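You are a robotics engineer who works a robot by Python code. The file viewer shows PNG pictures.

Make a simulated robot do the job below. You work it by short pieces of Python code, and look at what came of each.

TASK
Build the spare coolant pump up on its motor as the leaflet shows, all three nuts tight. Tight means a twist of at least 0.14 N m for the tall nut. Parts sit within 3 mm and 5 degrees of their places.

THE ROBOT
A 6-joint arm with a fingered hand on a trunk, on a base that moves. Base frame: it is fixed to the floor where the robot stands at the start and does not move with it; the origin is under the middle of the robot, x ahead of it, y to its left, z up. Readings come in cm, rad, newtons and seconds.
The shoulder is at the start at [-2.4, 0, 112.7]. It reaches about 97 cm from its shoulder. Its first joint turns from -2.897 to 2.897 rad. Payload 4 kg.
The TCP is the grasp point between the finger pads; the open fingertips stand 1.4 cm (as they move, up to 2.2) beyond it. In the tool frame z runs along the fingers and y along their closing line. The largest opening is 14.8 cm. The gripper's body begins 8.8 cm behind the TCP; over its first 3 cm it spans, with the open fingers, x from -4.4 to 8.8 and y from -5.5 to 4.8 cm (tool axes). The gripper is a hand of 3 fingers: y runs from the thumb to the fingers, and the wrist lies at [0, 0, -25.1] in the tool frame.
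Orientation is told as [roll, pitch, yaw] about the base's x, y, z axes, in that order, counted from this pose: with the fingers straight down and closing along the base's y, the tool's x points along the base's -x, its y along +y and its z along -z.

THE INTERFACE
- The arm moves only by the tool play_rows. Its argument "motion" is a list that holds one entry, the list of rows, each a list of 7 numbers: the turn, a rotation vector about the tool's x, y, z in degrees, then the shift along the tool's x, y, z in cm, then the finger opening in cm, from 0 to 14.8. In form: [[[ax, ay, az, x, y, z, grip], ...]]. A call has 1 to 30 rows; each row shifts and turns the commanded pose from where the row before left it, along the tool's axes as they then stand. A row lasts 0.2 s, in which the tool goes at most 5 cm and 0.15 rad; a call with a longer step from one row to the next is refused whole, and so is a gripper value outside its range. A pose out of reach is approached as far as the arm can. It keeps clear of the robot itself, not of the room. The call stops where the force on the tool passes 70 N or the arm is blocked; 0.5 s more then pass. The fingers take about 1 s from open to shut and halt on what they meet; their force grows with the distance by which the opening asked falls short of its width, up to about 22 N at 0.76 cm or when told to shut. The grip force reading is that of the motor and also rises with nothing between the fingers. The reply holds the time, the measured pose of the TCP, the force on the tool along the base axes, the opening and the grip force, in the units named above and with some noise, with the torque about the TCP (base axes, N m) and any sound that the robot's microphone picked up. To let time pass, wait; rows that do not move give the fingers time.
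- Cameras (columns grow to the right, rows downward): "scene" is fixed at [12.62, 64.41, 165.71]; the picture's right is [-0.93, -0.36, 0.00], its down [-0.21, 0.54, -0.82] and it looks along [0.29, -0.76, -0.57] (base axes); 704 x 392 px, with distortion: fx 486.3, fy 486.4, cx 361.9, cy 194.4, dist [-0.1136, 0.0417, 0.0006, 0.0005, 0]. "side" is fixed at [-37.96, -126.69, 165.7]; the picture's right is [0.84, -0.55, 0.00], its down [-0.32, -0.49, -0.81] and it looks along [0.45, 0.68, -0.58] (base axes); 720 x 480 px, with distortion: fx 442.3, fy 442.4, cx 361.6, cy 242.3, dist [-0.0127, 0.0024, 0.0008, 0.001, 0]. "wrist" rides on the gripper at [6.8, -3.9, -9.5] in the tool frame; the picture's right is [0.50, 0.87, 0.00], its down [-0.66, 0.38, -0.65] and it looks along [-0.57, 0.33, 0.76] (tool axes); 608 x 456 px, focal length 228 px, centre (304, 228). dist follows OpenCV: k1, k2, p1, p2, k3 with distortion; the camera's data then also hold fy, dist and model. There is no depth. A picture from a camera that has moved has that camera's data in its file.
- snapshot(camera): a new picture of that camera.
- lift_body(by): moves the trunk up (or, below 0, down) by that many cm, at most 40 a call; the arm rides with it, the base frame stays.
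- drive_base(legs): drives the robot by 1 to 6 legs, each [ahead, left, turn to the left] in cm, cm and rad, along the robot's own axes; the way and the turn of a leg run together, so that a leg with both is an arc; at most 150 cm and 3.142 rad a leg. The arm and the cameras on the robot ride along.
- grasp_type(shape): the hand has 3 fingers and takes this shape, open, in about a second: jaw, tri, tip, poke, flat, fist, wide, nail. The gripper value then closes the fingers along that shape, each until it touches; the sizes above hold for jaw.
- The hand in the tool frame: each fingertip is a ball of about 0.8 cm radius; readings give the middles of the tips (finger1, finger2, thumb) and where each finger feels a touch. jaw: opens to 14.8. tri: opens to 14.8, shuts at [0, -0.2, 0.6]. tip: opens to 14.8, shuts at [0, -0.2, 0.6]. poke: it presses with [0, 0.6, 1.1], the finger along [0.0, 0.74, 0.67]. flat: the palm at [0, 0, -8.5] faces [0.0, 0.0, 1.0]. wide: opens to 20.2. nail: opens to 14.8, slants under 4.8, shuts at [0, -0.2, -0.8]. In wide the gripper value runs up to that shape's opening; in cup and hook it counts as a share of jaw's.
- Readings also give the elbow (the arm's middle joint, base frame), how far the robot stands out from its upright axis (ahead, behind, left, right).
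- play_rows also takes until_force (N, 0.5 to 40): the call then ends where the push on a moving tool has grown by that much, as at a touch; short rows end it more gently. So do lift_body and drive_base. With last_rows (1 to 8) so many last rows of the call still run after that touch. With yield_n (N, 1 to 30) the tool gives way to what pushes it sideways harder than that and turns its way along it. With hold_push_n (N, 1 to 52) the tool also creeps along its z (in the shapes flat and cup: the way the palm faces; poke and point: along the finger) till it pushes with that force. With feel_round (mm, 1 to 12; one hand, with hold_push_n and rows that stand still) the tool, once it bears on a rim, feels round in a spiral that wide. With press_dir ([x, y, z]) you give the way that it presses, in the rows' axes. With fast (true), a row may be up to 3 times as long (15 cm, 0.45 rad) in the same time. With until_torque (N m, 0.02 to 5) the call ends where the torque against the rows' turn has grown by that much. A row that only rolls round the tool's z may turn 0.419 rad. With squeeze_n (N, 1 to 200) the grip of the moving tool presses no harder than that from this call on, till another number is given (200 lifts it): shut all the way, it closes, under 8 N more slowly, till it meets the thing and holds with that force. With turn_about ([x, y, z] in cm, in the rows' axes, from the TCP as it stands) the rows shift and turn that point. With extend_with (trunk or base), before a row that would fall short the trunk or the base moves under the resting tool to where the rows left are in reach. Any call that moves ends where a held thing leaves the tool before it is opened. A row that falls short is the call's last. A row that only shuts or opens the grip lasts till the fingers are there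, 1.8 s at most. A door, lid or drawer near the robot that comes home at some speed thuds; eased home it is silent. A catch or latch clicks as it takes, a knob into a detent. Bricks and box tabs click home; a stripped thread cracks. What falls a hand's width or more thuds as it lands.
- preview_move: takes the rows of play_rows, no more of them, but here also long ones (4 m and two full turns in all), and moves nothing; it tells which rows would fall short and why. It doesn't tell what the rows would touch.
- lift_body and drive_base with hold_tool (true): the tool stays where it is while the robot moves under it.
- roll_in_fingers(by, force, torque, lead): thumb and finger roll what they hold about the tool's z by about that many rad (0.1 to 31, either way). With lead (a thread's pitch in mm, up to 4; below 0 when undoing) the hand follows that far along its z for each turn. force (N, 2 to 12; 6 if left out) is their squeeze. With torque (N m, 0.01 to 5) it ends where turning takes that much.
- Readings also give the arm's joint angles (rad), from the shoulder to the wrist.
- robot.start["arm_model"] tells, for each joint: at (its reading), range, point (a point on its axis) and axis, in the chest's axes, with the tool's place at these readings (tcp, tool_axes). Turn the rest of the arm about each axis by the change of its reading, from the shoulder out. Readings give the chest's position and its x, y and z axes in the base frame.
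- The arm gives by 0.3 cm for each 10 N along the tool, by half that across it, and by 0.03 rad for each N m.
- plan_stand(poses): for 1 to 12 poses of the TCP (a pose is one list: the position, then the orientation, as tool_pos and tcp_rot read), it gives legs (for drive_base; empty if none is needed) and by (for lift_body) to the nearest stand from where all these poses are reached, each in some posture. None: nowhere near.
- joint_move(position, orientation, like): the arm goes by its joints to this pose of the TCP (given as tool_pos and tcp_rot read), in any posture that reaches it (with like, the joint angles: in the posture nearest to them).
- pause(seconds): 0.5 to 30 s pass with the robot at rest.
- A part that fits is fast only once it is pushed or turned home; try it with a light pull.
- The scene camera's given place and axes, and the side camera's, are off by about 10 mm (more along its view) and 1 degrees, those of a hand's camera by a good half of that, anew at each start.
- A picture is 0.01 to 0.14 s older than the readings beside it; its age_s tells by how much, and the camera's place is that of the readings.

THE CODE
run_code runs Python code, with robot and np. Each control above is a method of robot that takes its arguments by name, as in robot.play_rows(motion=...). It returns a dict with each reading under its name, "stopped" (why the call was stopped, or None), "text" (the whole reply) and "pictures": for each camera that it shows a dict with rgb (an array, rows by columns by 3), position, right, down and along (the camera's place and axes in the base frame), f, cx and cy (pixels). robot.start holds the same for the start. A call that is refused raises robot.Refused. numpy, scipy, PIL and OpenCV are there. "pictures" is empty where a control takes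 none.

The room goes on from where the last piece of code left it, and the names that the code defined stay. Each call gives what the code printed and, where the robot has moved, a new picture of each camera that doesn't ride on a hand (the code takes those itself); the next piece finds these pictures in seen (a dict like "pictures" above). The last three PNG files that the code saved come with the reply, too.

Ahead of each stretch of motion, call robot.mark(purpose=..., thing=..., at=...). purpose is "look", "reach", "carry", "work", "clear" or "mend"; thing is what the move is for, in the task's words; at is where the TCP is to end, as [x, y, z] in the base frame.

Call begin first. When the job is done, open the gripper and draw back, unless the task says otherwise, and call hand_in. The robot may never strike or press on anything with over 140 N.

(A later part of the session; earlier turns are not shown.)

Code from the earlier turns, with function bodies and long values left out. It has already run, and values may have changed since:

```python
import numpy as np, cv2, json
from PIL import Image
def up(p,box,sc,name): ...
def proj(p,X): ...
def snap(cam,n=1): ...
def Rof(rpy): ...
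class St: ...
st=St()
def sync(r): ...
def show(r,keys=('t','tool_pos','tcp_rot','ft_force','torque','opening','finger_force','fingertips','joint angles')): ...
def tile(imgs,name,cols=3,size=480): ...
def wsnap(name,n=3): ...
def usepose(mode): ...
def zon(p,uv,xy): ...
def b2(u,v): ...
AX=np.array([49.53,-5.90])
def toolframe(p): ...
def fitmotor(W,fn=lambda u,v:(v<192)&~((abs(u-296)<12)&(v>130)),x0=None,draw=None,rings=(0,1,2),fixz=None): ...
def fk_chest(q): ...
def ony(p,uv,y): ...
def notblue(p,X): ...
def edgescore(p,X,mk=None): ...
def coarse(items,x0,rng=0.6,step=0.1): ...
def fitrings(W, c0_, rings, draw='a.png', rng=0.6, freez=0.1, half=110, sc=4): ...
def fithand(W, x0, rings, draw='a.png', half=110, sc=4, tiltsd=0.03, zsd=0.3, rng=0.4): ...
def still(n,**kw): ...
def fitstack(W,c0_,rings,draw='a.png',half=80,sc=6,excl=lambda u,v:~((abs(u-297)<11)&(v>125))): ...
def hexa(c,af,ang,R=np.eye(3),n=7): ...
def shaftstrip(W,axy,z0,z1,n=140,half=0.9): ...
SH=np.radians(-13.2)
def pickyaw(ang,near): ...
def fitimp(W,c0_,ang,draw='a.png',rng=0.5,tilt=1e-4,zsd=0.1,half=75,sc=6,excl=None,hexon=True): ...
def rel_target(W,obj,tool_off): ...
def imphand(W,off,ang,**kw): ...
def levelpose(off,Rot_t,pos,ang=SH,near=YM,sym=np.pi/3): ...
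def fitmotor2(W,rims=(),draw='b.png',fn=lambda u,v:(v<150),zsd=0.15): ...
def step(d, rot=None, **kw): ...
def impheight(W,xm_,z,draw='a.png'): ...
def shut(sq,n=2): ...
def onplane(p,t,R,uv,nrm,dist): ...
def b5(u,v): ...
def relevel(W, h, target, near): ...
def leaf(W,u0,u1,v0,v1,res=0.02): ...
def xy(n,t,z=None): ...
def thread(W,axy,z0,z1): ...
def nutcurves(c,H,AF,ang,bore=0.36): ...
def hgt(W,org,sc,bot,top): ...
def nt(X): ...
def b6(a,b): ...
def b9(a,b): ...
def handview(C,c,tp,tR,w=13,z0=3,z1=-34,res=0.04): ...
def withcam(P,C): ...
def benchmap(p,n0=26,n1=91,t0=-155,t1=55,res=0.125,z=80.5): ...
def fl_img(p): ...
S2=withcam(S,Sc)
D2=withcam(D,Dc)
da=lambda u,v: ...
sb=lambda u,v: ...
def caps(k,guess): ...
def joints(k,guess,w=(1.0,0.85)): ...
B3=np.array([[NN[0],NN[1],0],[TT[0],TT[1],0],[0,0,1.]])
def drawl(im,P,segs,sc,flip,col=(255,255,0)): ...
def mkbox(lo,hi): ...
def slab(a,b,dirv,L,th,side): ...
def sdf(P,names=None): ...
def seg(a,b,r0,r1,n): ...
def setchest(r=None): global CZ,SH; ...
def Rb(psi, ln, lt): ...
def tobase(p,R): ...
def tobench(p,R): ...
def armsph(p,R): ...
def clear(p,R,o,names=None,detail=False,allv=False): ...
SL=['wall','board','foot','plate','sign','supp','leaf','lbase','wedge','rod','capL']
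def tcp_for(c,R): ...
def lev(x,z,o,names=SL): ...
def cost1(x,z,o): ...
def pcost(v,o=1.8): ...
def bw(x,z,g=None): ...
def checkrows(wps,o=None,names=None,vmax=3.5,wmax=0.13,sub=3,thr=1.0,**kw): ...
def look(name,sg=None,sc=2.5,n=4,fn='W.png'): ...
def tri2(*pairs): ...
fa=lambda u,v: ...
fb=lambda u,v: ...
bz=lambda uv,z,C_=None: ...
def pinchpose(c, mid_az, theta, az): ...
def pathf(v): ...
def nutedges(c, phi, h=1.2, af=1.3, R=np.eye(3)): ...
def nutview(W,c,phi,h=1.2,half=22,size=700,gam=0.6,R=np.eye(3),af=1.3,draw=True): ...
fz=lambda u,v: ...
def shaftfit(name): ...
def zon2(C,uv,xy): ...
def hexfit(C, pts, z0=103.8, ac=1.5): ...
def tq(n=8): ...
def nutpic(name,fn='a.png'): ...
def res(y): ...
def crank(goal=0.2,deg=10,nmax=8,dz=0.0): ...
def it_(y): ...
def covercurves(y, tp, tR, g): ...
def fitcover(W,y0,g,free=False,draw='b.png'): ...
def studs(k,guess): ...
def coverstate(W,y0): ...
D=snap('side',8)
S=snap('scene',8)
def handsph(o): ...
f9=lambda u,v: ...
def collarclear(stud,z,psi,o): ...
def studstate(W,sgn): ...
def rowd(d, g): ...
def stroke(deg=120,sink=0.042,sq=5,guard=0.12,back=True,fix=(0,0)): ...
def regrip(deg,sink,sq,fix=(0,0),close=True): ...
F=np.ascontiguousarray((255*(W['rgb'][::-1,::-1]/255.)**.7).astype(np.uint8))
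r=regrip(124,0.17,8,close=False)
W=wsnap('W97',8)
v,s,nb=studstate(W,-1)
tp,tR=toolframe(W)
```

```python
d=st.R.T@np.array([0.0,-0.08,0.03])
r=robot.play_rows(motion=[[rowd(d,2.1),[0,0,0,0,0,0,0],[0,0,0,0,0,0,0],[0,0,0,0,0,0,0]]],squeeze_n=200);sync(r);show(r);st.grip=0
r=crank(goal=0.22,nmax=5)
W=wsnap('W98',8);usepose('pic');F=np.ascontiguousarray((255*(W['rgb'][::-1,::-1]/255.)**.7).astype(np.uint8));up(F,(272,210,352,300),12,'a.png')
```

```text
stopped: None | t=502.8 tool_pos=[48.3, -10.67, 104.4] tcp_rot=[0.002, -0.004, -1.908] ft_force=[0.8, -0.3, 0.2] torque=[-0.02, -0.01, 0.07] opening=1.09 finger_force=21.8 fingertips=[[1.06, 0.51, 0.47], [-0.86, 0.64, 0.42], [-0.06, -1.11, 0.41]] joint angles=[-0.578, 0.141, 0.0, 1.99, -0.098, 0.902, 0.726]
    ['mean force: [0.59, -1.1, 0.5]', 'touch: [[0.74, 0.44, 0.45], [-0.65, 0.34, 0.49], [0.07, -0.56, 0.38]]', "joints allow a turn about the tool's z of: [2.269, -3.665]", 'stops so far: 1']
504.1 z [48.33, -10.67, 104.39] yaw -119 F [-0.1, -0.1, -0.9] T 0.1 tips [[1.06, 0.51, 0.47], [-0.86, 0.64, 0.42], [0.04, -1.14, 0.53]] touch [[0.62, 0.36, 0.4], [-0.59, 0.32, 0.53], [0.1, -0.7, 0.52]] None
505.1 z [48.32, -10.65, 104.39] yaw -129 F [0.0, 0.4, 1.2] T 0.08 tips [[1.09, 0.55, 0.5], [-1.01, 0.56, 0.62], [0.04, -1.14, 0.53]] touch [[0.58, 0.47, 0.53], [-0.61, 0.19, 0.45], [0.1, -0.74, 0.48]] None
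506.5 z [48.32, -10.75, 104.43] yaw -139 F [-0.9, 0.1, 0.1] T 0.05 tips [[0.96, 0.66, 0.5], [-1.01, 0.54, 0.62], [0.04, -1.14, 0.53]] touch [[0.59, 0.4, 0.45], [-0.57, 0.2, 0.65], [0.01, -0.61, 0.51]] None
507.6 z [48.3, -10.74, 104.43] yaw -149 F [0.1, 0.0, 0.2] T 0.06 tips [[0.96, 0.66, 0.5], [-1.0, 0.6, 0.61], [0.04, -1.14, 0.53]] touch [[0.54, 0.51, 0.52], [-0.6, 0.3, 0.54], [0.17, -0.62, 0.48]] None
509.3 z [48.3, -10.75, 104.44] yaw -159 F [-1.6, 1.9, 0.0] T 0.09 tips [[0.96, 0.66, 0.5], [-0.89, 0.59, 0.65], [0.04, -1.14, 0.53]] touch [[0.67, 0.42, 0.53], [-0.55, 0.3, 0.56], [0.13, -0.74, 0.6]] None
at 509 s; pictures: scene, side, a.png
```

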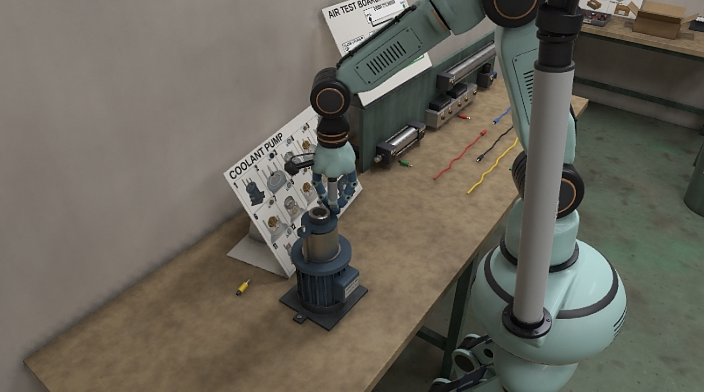

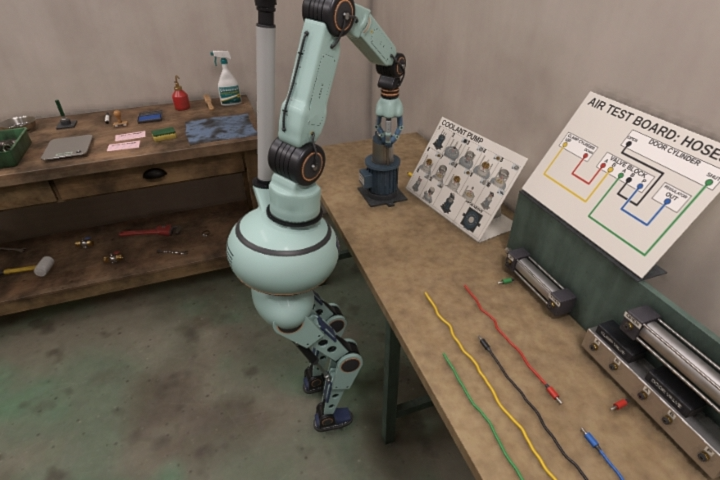

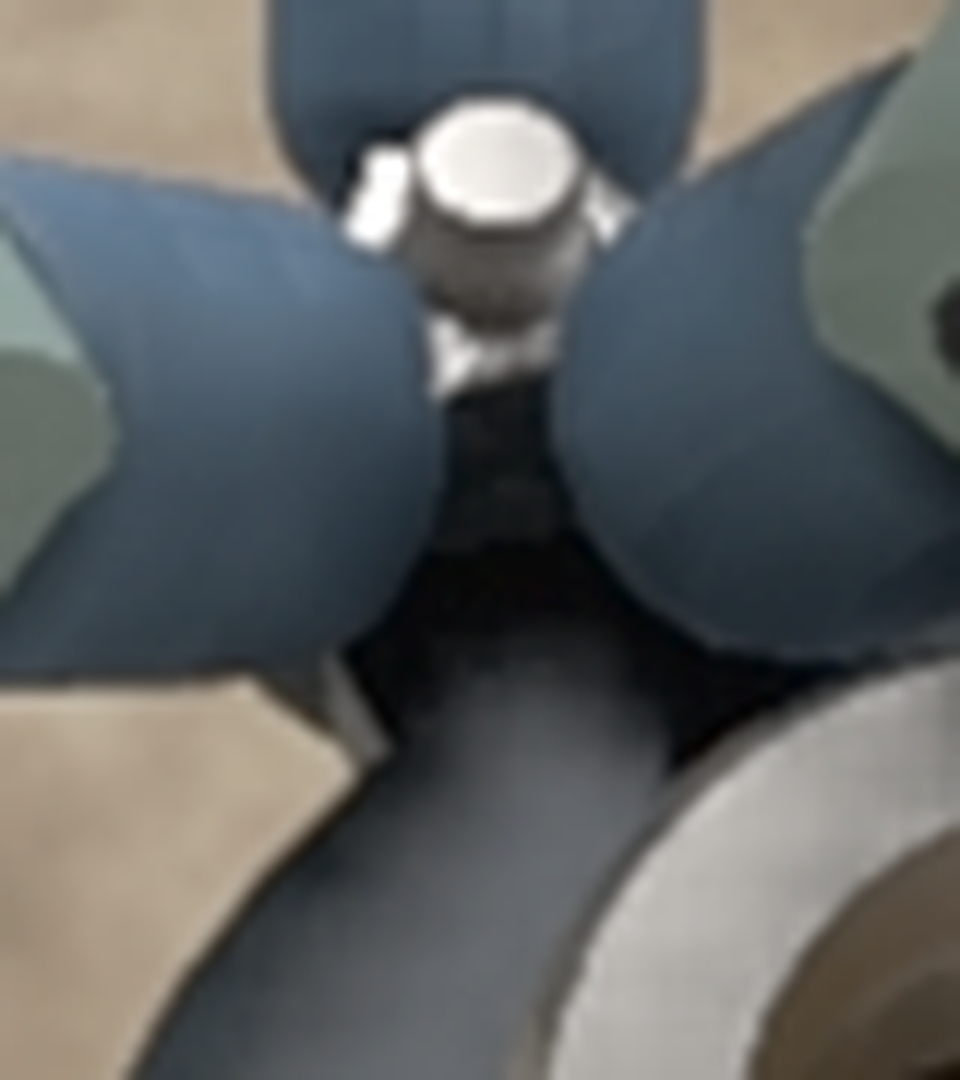

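```python
r=crank(goal=0.22,nmax=7)
W=wsnap('W99',8);usepose('pic');F=np.ascontiguousarray((255*(W['rgb'][::-1,::-1]/255.)**.7).astype(np.uint8));up(F,(272,210,352,300),12,'a.png')
```

```text
510.4 z [48.29, -10.75, 104.44] yaw -169 F [-1.3, 1.5, 0.0] T 0.09 tips [[1.05, 0.61, 0.49], [-0.89, 0.59, 0.65], [0.04, -1.14, 0.53]] touch [[0.57, 0.41, 0.52], [-0.67, 0.33, 0.6], [0.08, -0.65, 0.44]] None
511.4 z [48.29, -10.72, 104.44] yaw -179 F [-1.7, 1.3, -0.4] T 0.11 tips [[1.05, 0.61, 0.49], [-0.89, 0.59, 0.65], [0.04, -1.14, 0.53]] touch [[0.57, 0.33, 0.52], [-0.56, 0.36, 0.63], [0.1, -0.65, 0.47]] None
512.4 z [48.3, -10.72, 104.44] yaw 171 F [-2.0, 3.3, -0.2] T 0.07 tips [[1.05, 0.61, 0.49], [-0.89, 0.59, 0.65], [0.04, -1.14, 0.53]] touch [[0.64, 0.39, 0.5], [-0.63, 0.37, 0.61], [0.15, -0.76, 0.54]] None
513.6 z [48.31, -10.72, 104.43] yaw 161 F [-1.3, 3.2, 0.6] T 0.05 tips [[1.01, 0.61, 0.49], [-0.89, 0.59, 0.65], [0.04, -1.14, 0.53]] touch [[0.61, 0.41, 0.52], [-0.58, 0.26, 0.61], [0.07, -0.69, 0.51]] None
514.7 z [48.33, -10.72, 104.43] yaw 151 F [-1.6, 3.1, 0.0] T 0.07 tips [[1.01, 0.61, 0.49], [-0.97, 0.64, 0.6], [0.04, -1.14, 0.53]] touch [[0.54, 0.32, 0.56], [-0.64, 0.38, 0.63], [0.19, -0.74, 0.5]] None
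515.9 z [48.34, -10.73, 104.43] yaw 141 F [-3.0, 5.8, -0.4] T 0.06 tips [[1.01, 0.61, 0.49], [-0.97, 0.64, 0.6], [0.04, -1.14, 0.53]] touch [[0.58, 0.46, 0.5], [-0.6, 0.32, 0.54], [0.02, -0.66, 0.53]] None
517.0 z [48.34, -10.71, 104.43] yaw 131 F [-1.3, 2.9, 0.1] T 0.11 tips [[1.01, 0.61, 0.49], [-0.89, 0.62, 0.68], [0.04, -1.14, 0.53]] touch [[0.62, 0.3, 0.53], [-0.53, 0.22, 0.51], [0.1, -0.68, 0.52]] None
at 517 s; pictures: scene, side, a.png
```

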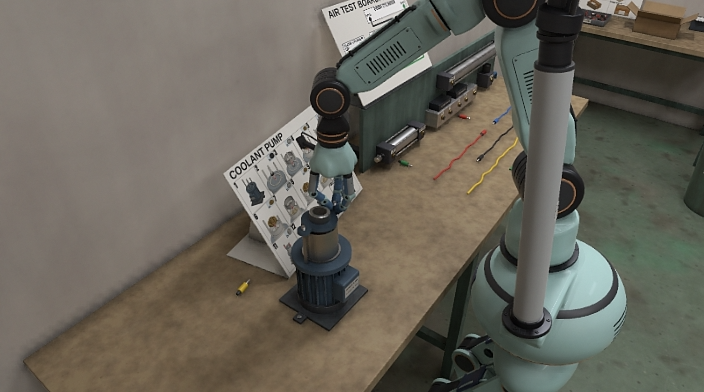

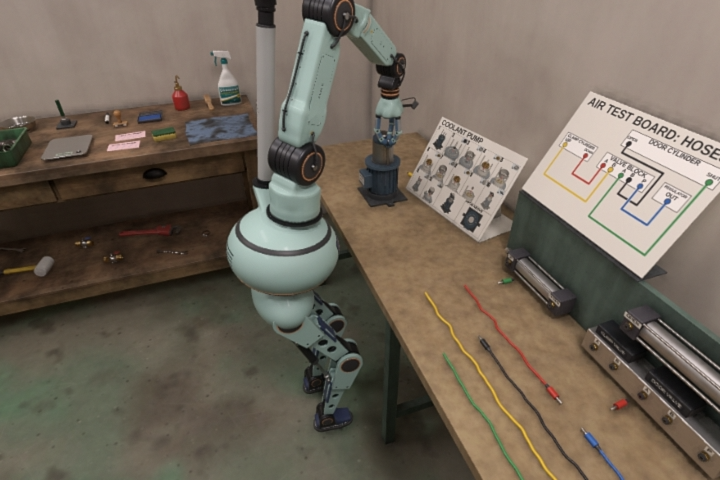

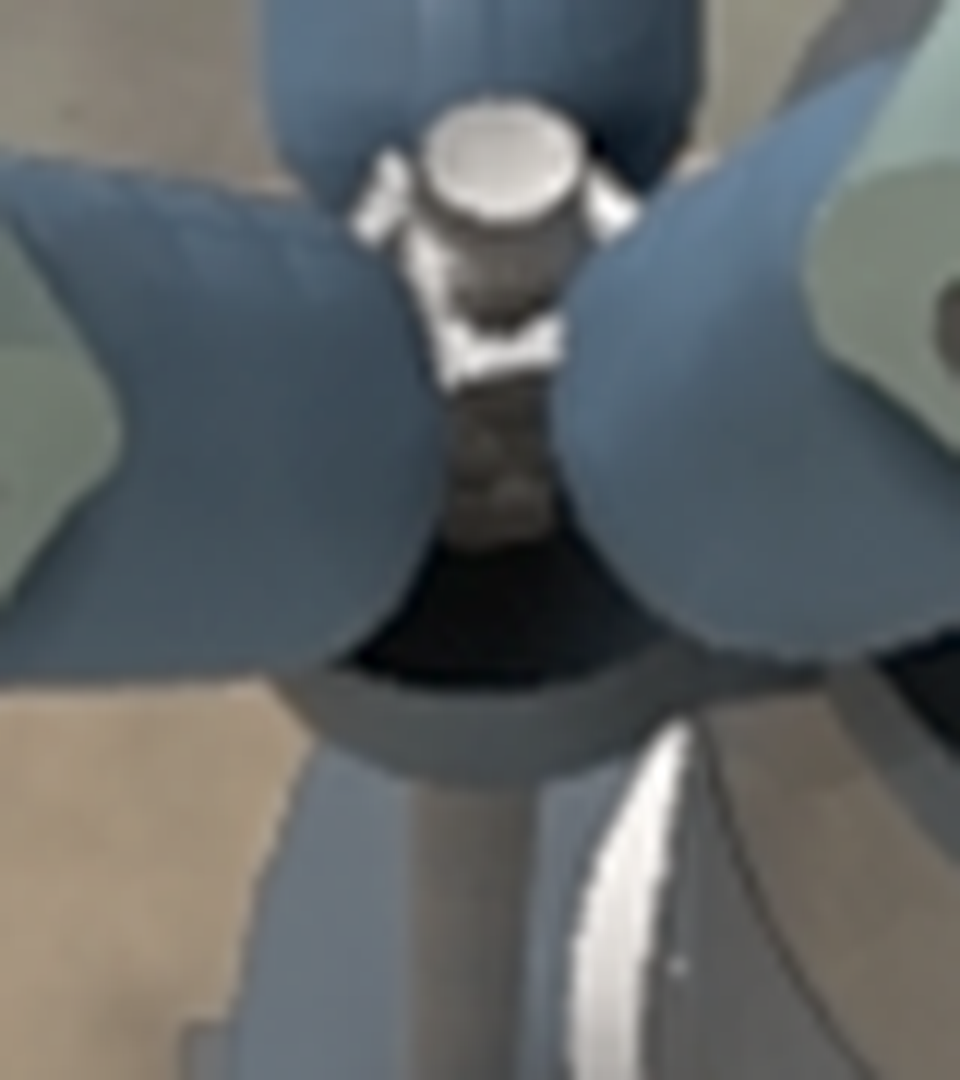

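```python
W=look('W99',n=8)
uv=proj(D2,[*AX,101])[0];D_=snap('side',10);S_=snap('scene',10);us=proj(S2,[*AX,101])[0]
tile([(D_,uv,22),(S_,us,30),(D,uv,22),(S,us,30)],'a.png',cols=2,size=600)
```

```text
at 517 s; pictures: W.png, a.png
```

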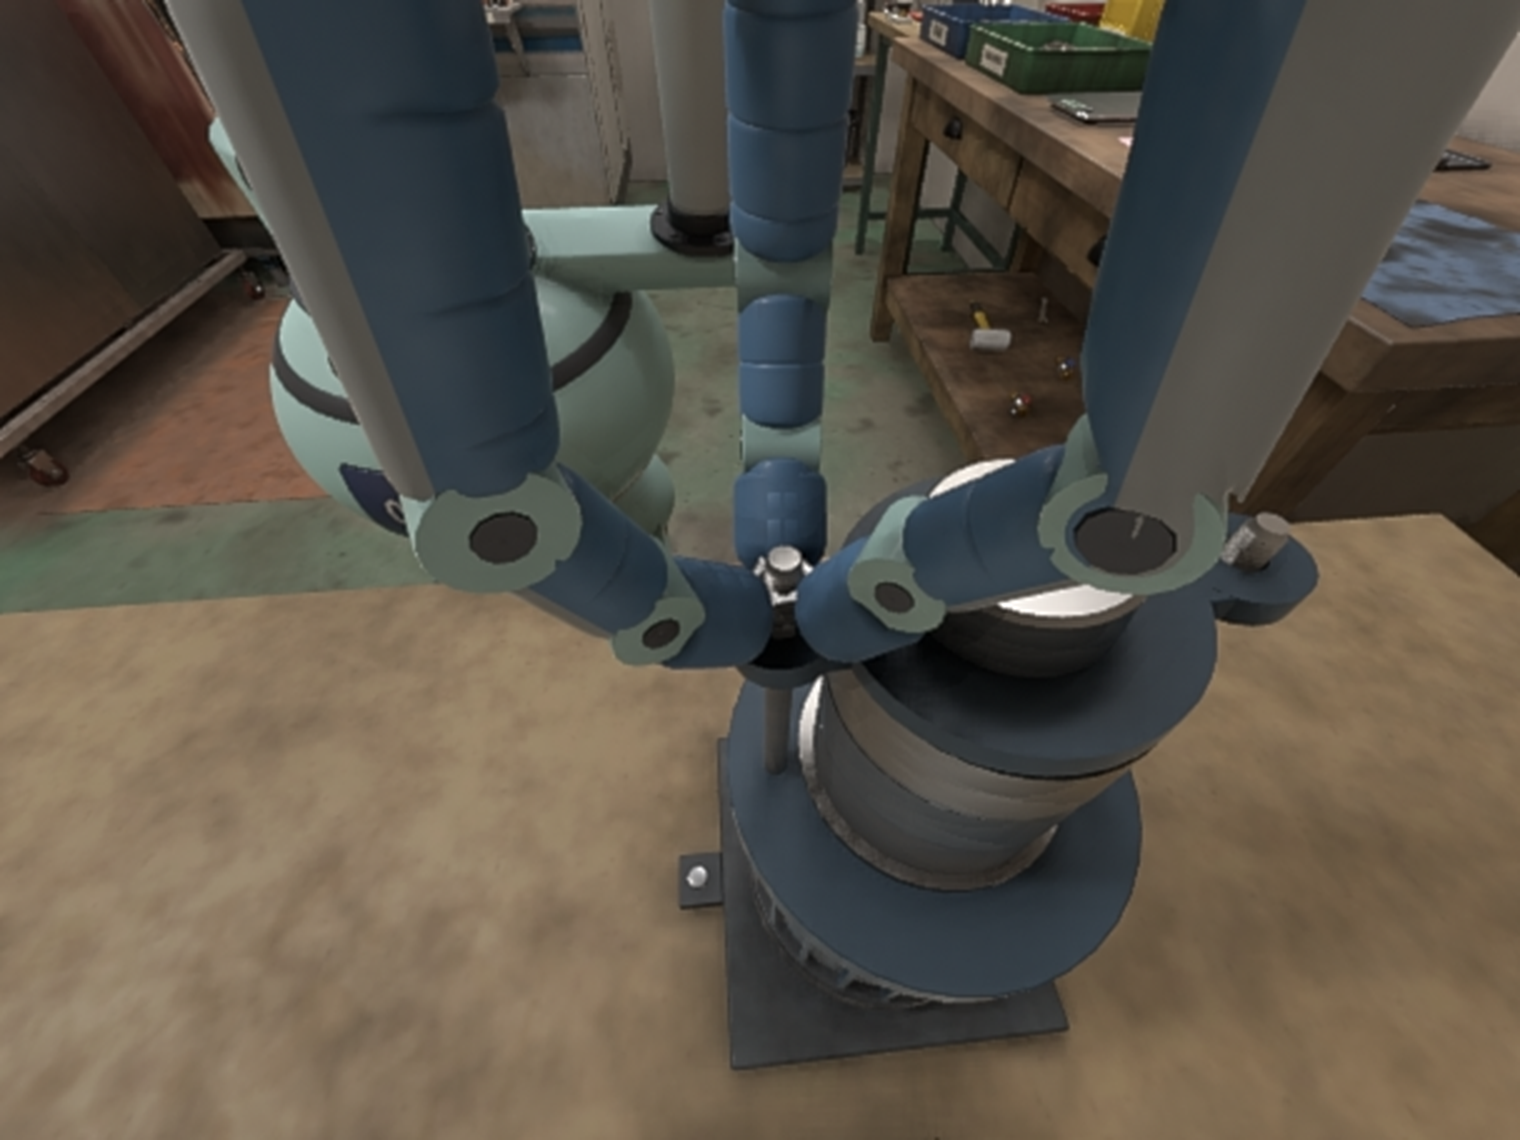

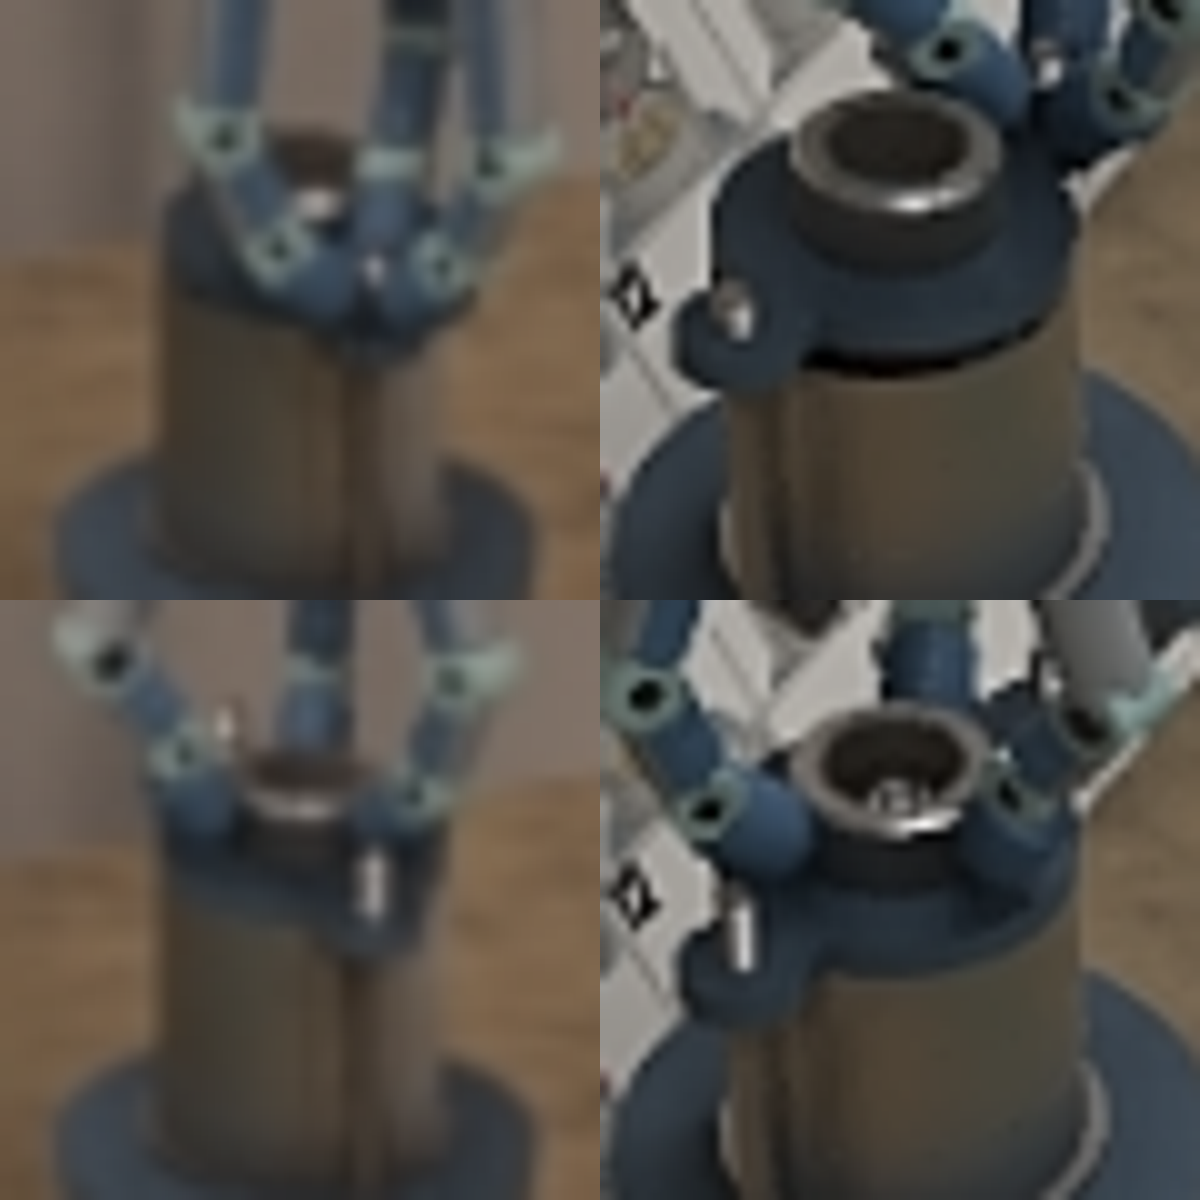

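```python
robot.mark(purpose='mend',thing='second nut',at=[48.35,-10.7,104.45])
r=robot.play_rows(motion=[[[0,0,-10,0,0,0,0]]*12]);sync(r);show(r)
W=look('W100',n=8)
D_=snap('side',10);S_=snap('scene',10)
tile([(S_,us,30),(S,us,30)],'a.png',cols=2,size=600)
```

```text
stopped: None | t=519.8 tool_pos=[48.23, -10.9, 104.46] tcp_rot=[0.001, 0.001, -1.901] ft_force=[-3.6, -5.3, 0.2] torque=[0.05, -0.03, -0.02] opening=0.96 finger_force=21.9 fingertips=[[1.42, -0.27, 0.49], [-0.05, 1.17, 0.24], [-0.05, -1.04, 0.37]] joint angles=[-0.572, 0.14, 0.0, 1.991, -0.093, 0.902, 0.716]
    ['touch: [[1.02, -0.28, 0.46], [0.18, 0.74, 0.26], [0.28, -0.7, 0.37]]', "joints allow a turn about the tool's z of: [2.269, -3.665]", 'stops so far: 1']
at 520 s; pictures: scene, side, W.png, a.png
```

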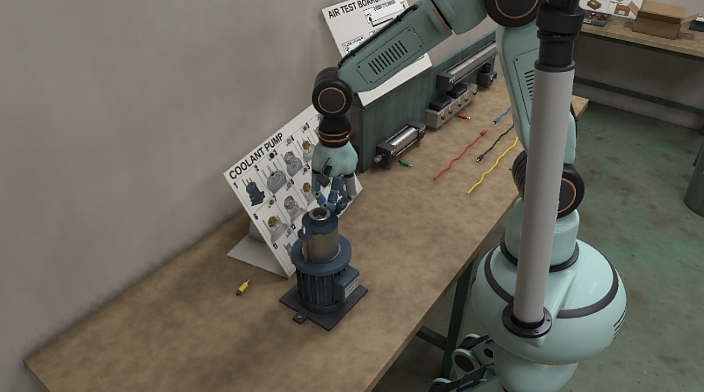

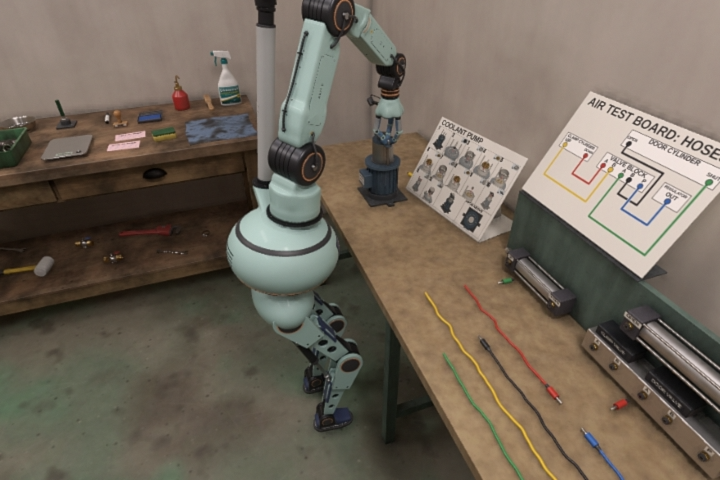

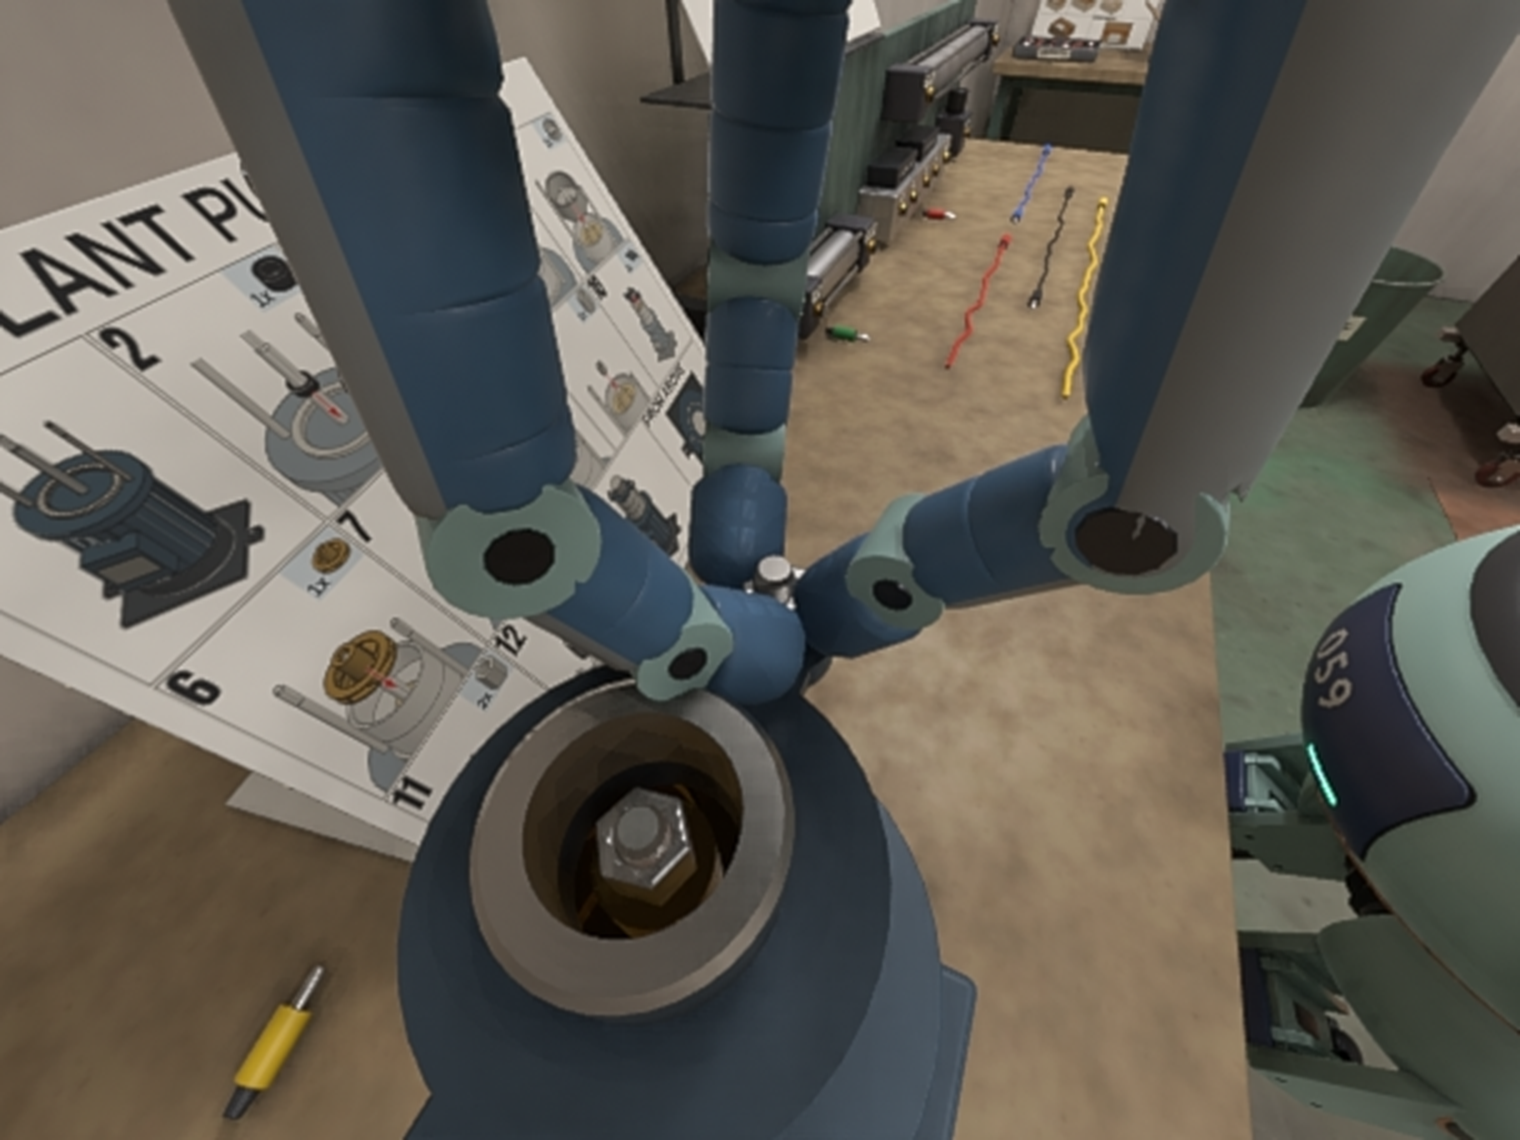

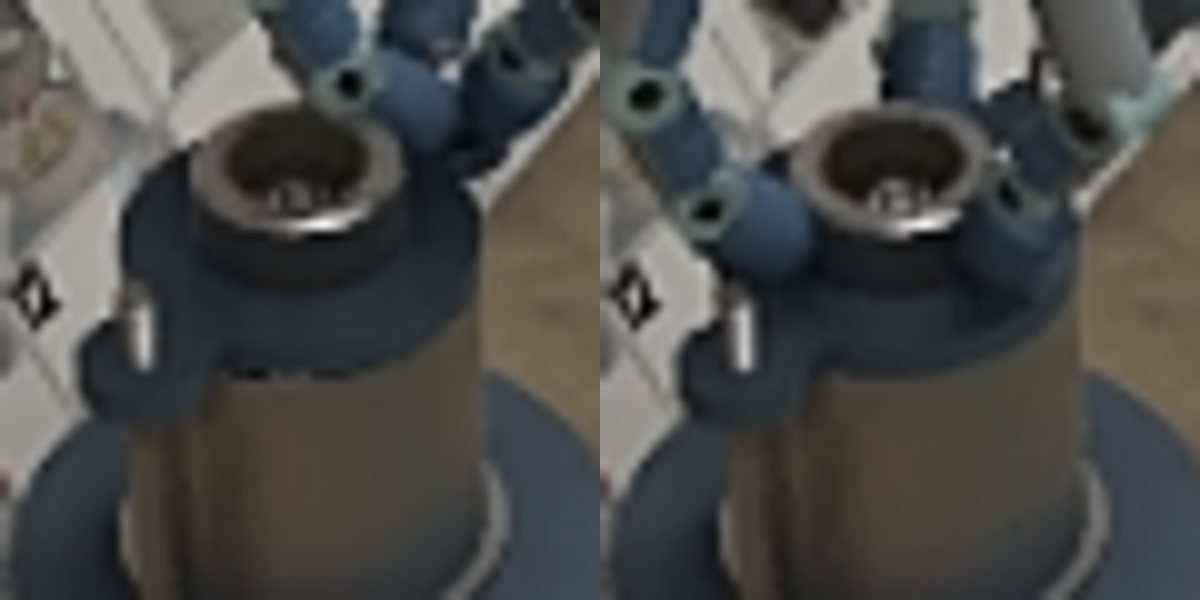

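```python
robot.mark(purpose='clear',thing='second nut',at=[48.3,-10.8,107.5])
r=robot.play_rows(motion=[[[0,0,0,0,0,0,2.1]]],squeeze_n=5);sync(r);st.grip=2.1;show(r)
N3=np.array([79.13,-56.72,81.1])
def pinchpose(c,theta,az,roll=0,off=0.75):
    h=np.array([np.cos(np.radians(az)),np.sin(np.radians(az)),0]);th=np.radians(theta)
    z=-(h*np.sin(th)+np.array([0,0,np.cos(th)]));m=h*np.cos(th)-np.array([0,0,np.sin(th)])
    s=np.cross(z,m);a=np.radians(330+roll)
    x=m*np.cos(a)-s*np.sin(a);y=np.cross(z,x);R=np.c_[x,y,z]
    return np.array(c)-0.55*z-off*m,R
for dz,dt in ((0,0),(0,-0.25),(0.15,-0.2),(0,-1.0),(0,-2.0)):
  for dn in (0,) if dt>-.5 else (0,1.5):
    out=[]
    for theta in np.arange(38,58,1):
        for az in range(81,100,3):
            p,R=pinchpose(N3+[dn,dt,dz],theta,az);dd,dist=clear(p,R,1.8,SL,allv=True);nf=51
            out.append((round(float(min(dd[:nf].min()+0.5,dd[nf:].min())-max(0,dist-71.5)),2),int(theta),az,round(float(dist),1)))
    out.sort(reverse=True);p,R=pinchpose(N3+[dn,dt,dz],*out[0][1:3]);print(dn,dt,dz,out[0],clear(p,R,1.8,SL,detail=1.1))
```

```text
stopped: None | t=521.6 tool_pos=[48.25, -10.97, 104.47] tcp_rot=[0.001, 0.002, -1.901] ft_force=[0.2, -2.0, 2.6] torque=[0.08, -0.04, -0.05] opening=1.76 finger_force=0.0 fingertips=[[1.7, 0.05, 0.45], [-0.65, 1.42, 0.44], [0.03, -1.43, 0.37]] joint angles=[-0.569, 0.136, 0.0, 1.993, -0.089, 0.901, 0.71]
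    ['mean force: [-0.43, -1.3, 1.1]', 'touch: [[2.92, 0.3, 0.04], -, -]', "joints allow a turn about the tool's z of: [2.269, -3.665]", 'stops so far: 1']
0 0 0 (0.12, 46, 93, 68.9) ([(-0.38, 'foot', 'f270'), (-0.37, 'foot', 'f30'), (-0.24, 'board', 'f270'), (0.19, 'plate', 'hous'), (0.24, 'board', 'palm'), (0.47, 'leaf', 'hous'), (0.79, 'board', 'neck')], np.float64(68.9))
0 -0.25 0 (0.13, 47, 93, 69.0) ([(-0.37, 'foot', 'f30'), (-0.32, 'foot', 'f270'), (-0.24, 'board', 'f270'), (0.23, 'board', 'palm'), (0.38, 'leaf', 'hous'), (0.38, 'plate', 'hous'), (0.77, 'board', 'neck')], np.float64(69.0))
0 -0.2 0.15 (0.23, 47, 93, 68.9) ([(-0.24, 'board', 'f270'), (-0.23, 'foot', 'f270'), (-0.22, 'foot', 'f30'), (0.23, 'board', 'palm'), (0.33, 'plate', 'hous'), (0.34, 'leaf', 'hous'), (0.78, 'board', 'neck')], np.float64(68.9))
0 -1.0 0 (0.49, 49, 90, 70.0) ([(-0.01, 'board', 'f270'), (-0.01, 'foot', 'f270'), (0.15, 'foot', 'f30'), (0.63, 'board', 'palm'), (0.68, 'leaf', 'hous'), (0.75, 'plate', 'hous'), (1.08, 'board', 'fore')], np.float64(70.0))
1.5 -1.0 0 (0.54, 48, 90, 71.5) ([(0.04, 'foot', 'f270'), (0.21, 'foot', 'f30'), (0.57, 'plate', 'hous'), (0.87, 'board', 'fore')], np.float64(71.5))
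0 -2.0 0 (0.74, 52, 87, 71.3) ([(0.24, 'board', 'f270'), (0.25, 'foot', 'f270'), (0.74, 'foot', 'f30'), (0.96, 'board', 'fore'), (1.02, 'board', 'palm')], np.float64(71.3))
1.5 -2.0 0 (0.91, 52, 93, 70.7) ([(0.41, 'foot', 'f30'), (0.58, 'foot', 'f270'), (0.95, 'board', 'fore'), (1.07, 'leaf', 'hous')], np.float64(70.7))
at 522 s; pictures: scene, side
```

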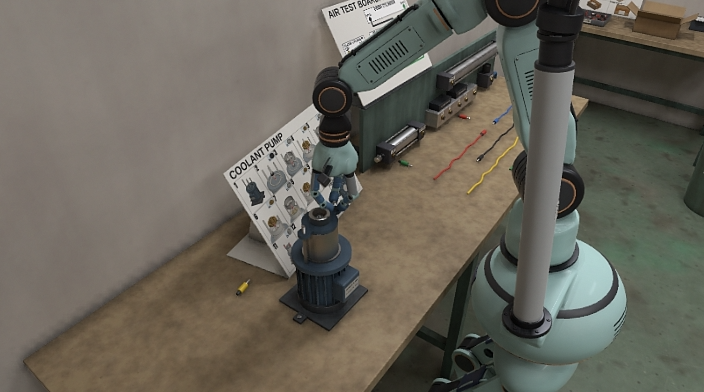

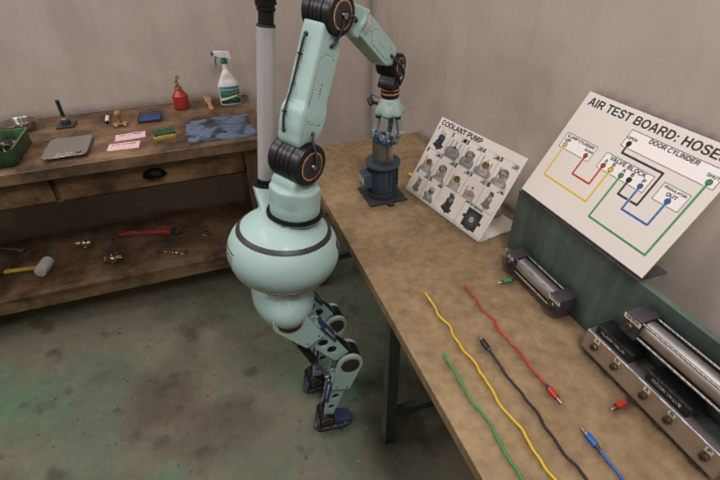

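```python
D_=snap('side',12);S_=snap('scene',12);setchest()
def armframe(p,R):
    Wp=p-25.1*R[:,2];d=Wp-SH;dist=np.linalg.norm(d);u=d/dist;v=CZ-u*(u@CZ);v/=np.linalg.norm(v)
    dd=min(dist,72.39);x=(dd*dd+37.63**2-34.77**2)/(2*dd);E=SH+u*x+v*np.sqrt(max(37.63**2-x*x,0))
    f=(Wp-E)/np.linalg.norm(Wp-E);a6=np.cross(f,R[:,2]);a6/=np.linalg.norm(a6);return Wp,f,a6,np.cross(a6,f)
def drawarm(P,img,p,R,sc=10,half=45,rr=3.7,hl=4.2):
    Wp,f,a6,b=armframe(p,R);c=proj(P,(Wp-5*f+[0,0,-3])@B3)[0];u0,v0=int(c[0])-half,int(c[1])-half
    im=np.array(Image.fromarray(img['rgb']).crop((u0,v0,u0+2*half,v0+2*half)).resize((2*half*sc,2*half*sc),Image.LANCZOS))
    ph=np.radians(np.arange(0,360,6));ring=np.outer(np.cos(ph),f)+np.outer(np.sin(ph),b)
    L=[Wp+ring*rr+a6*s for s in (-hl,hl)]+[np.array([Wp-f*s+a6*i*3.55+b*j*4.05 for s in np.arange(5,20,.5)]) for i in (-1,1) for j in (-1,1)]
    L+=[p+(np.c_[np.cos(ph),np.sin(ph),0*ph]*r_+[0,0,z_])@R.T for r_,z_ in ((3.8,-18.5),(3.1,-15.5))]
    for X in L:
        for q in (proj(P,X@B3)-[u0,v0]+.5)*sc-.5: cv2.circle(im,(int(q[0]),int(q[1])),1,(255,255,0),-1)
    return im
pb,Rb_=tobench(np.array(st.last['tool_pos']),Rof(st.last['tcp_rot']))
Image.fromarray(np.hstack([drawarm(D2,D_,pb,Rb_,sc=13,half=35),drawarm(S2,S_,pb,Rb_,sc=7,half=65)])).save('a.png')
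```

```text
at 522 s; pictures: a.png
```

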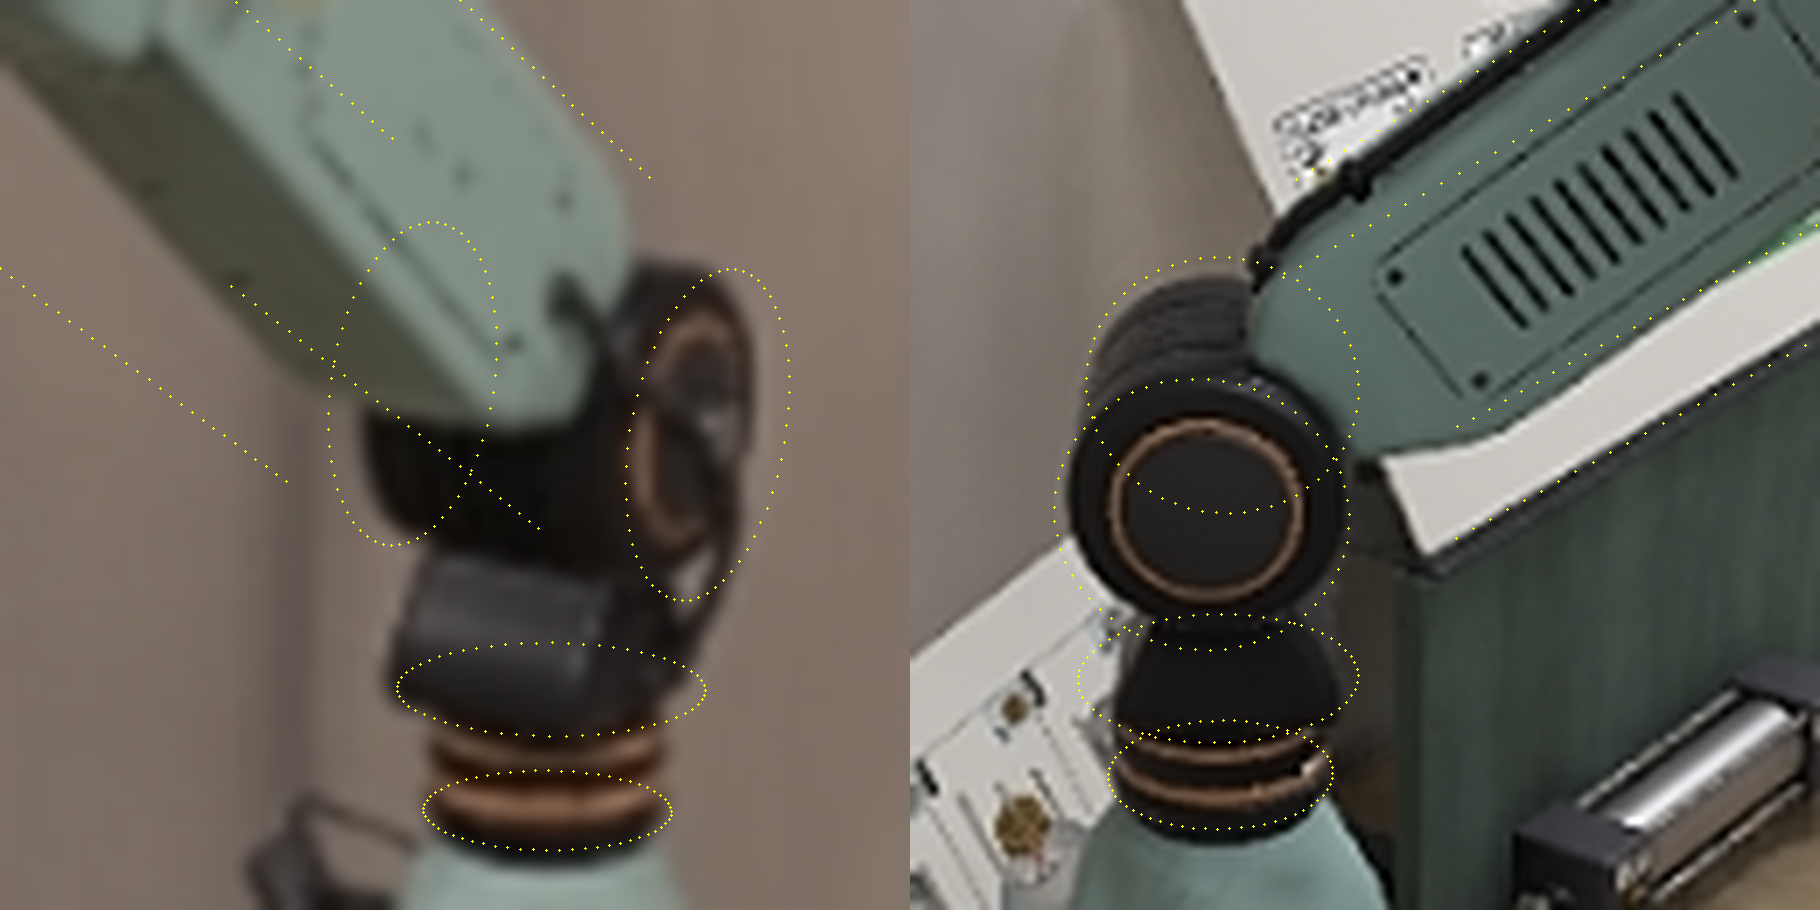

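```python
def armframe(p,R,full=False):
    Wp=p-25.1*R[:,2];d=Wp-SH;dist=np.linalg.norm(d);u=d/dist;v=CZ-u*(u@CZ);v/=np.linalg.norm(v)
    dd=min(dist,72.39);x=(dd*dd+37.63**2-34.77**2)/(2*dd);E=SH+u*x+v*np.sqrt(max(37.63**2-x*x,0))
    f=(Wp-E)/np.linalg.norm(Wp-E);w=np.cross(u,v);f=f*0.994-np.cross(w,f)*0.1097
    a6=np.cross(f,R[:,2]);a6/=np.linalg.norm(a6)
    return (Wp,f,a6,np.cross(a6,f),dist,E) if full else (Wp,f,a6,np.cross(a6,f))
print(armframe(pb,Rb_,True)[5]@B3,st.last['elbow'])
Image.fromarray(np.hstack([drawarm(D2,D_,pb,Rb_,sc=13,half=35,rr=3.5,hl=3.6),drawarm(S2,S_,pb,Rb_,sc=7,half=65,rr=3.5,hl=3.6)])).save('a.png')
```

```text
[ 20.69 -21.57 148.01] [20.62, -21.41, 147.85]
at 522 s; pictures: a.png
```

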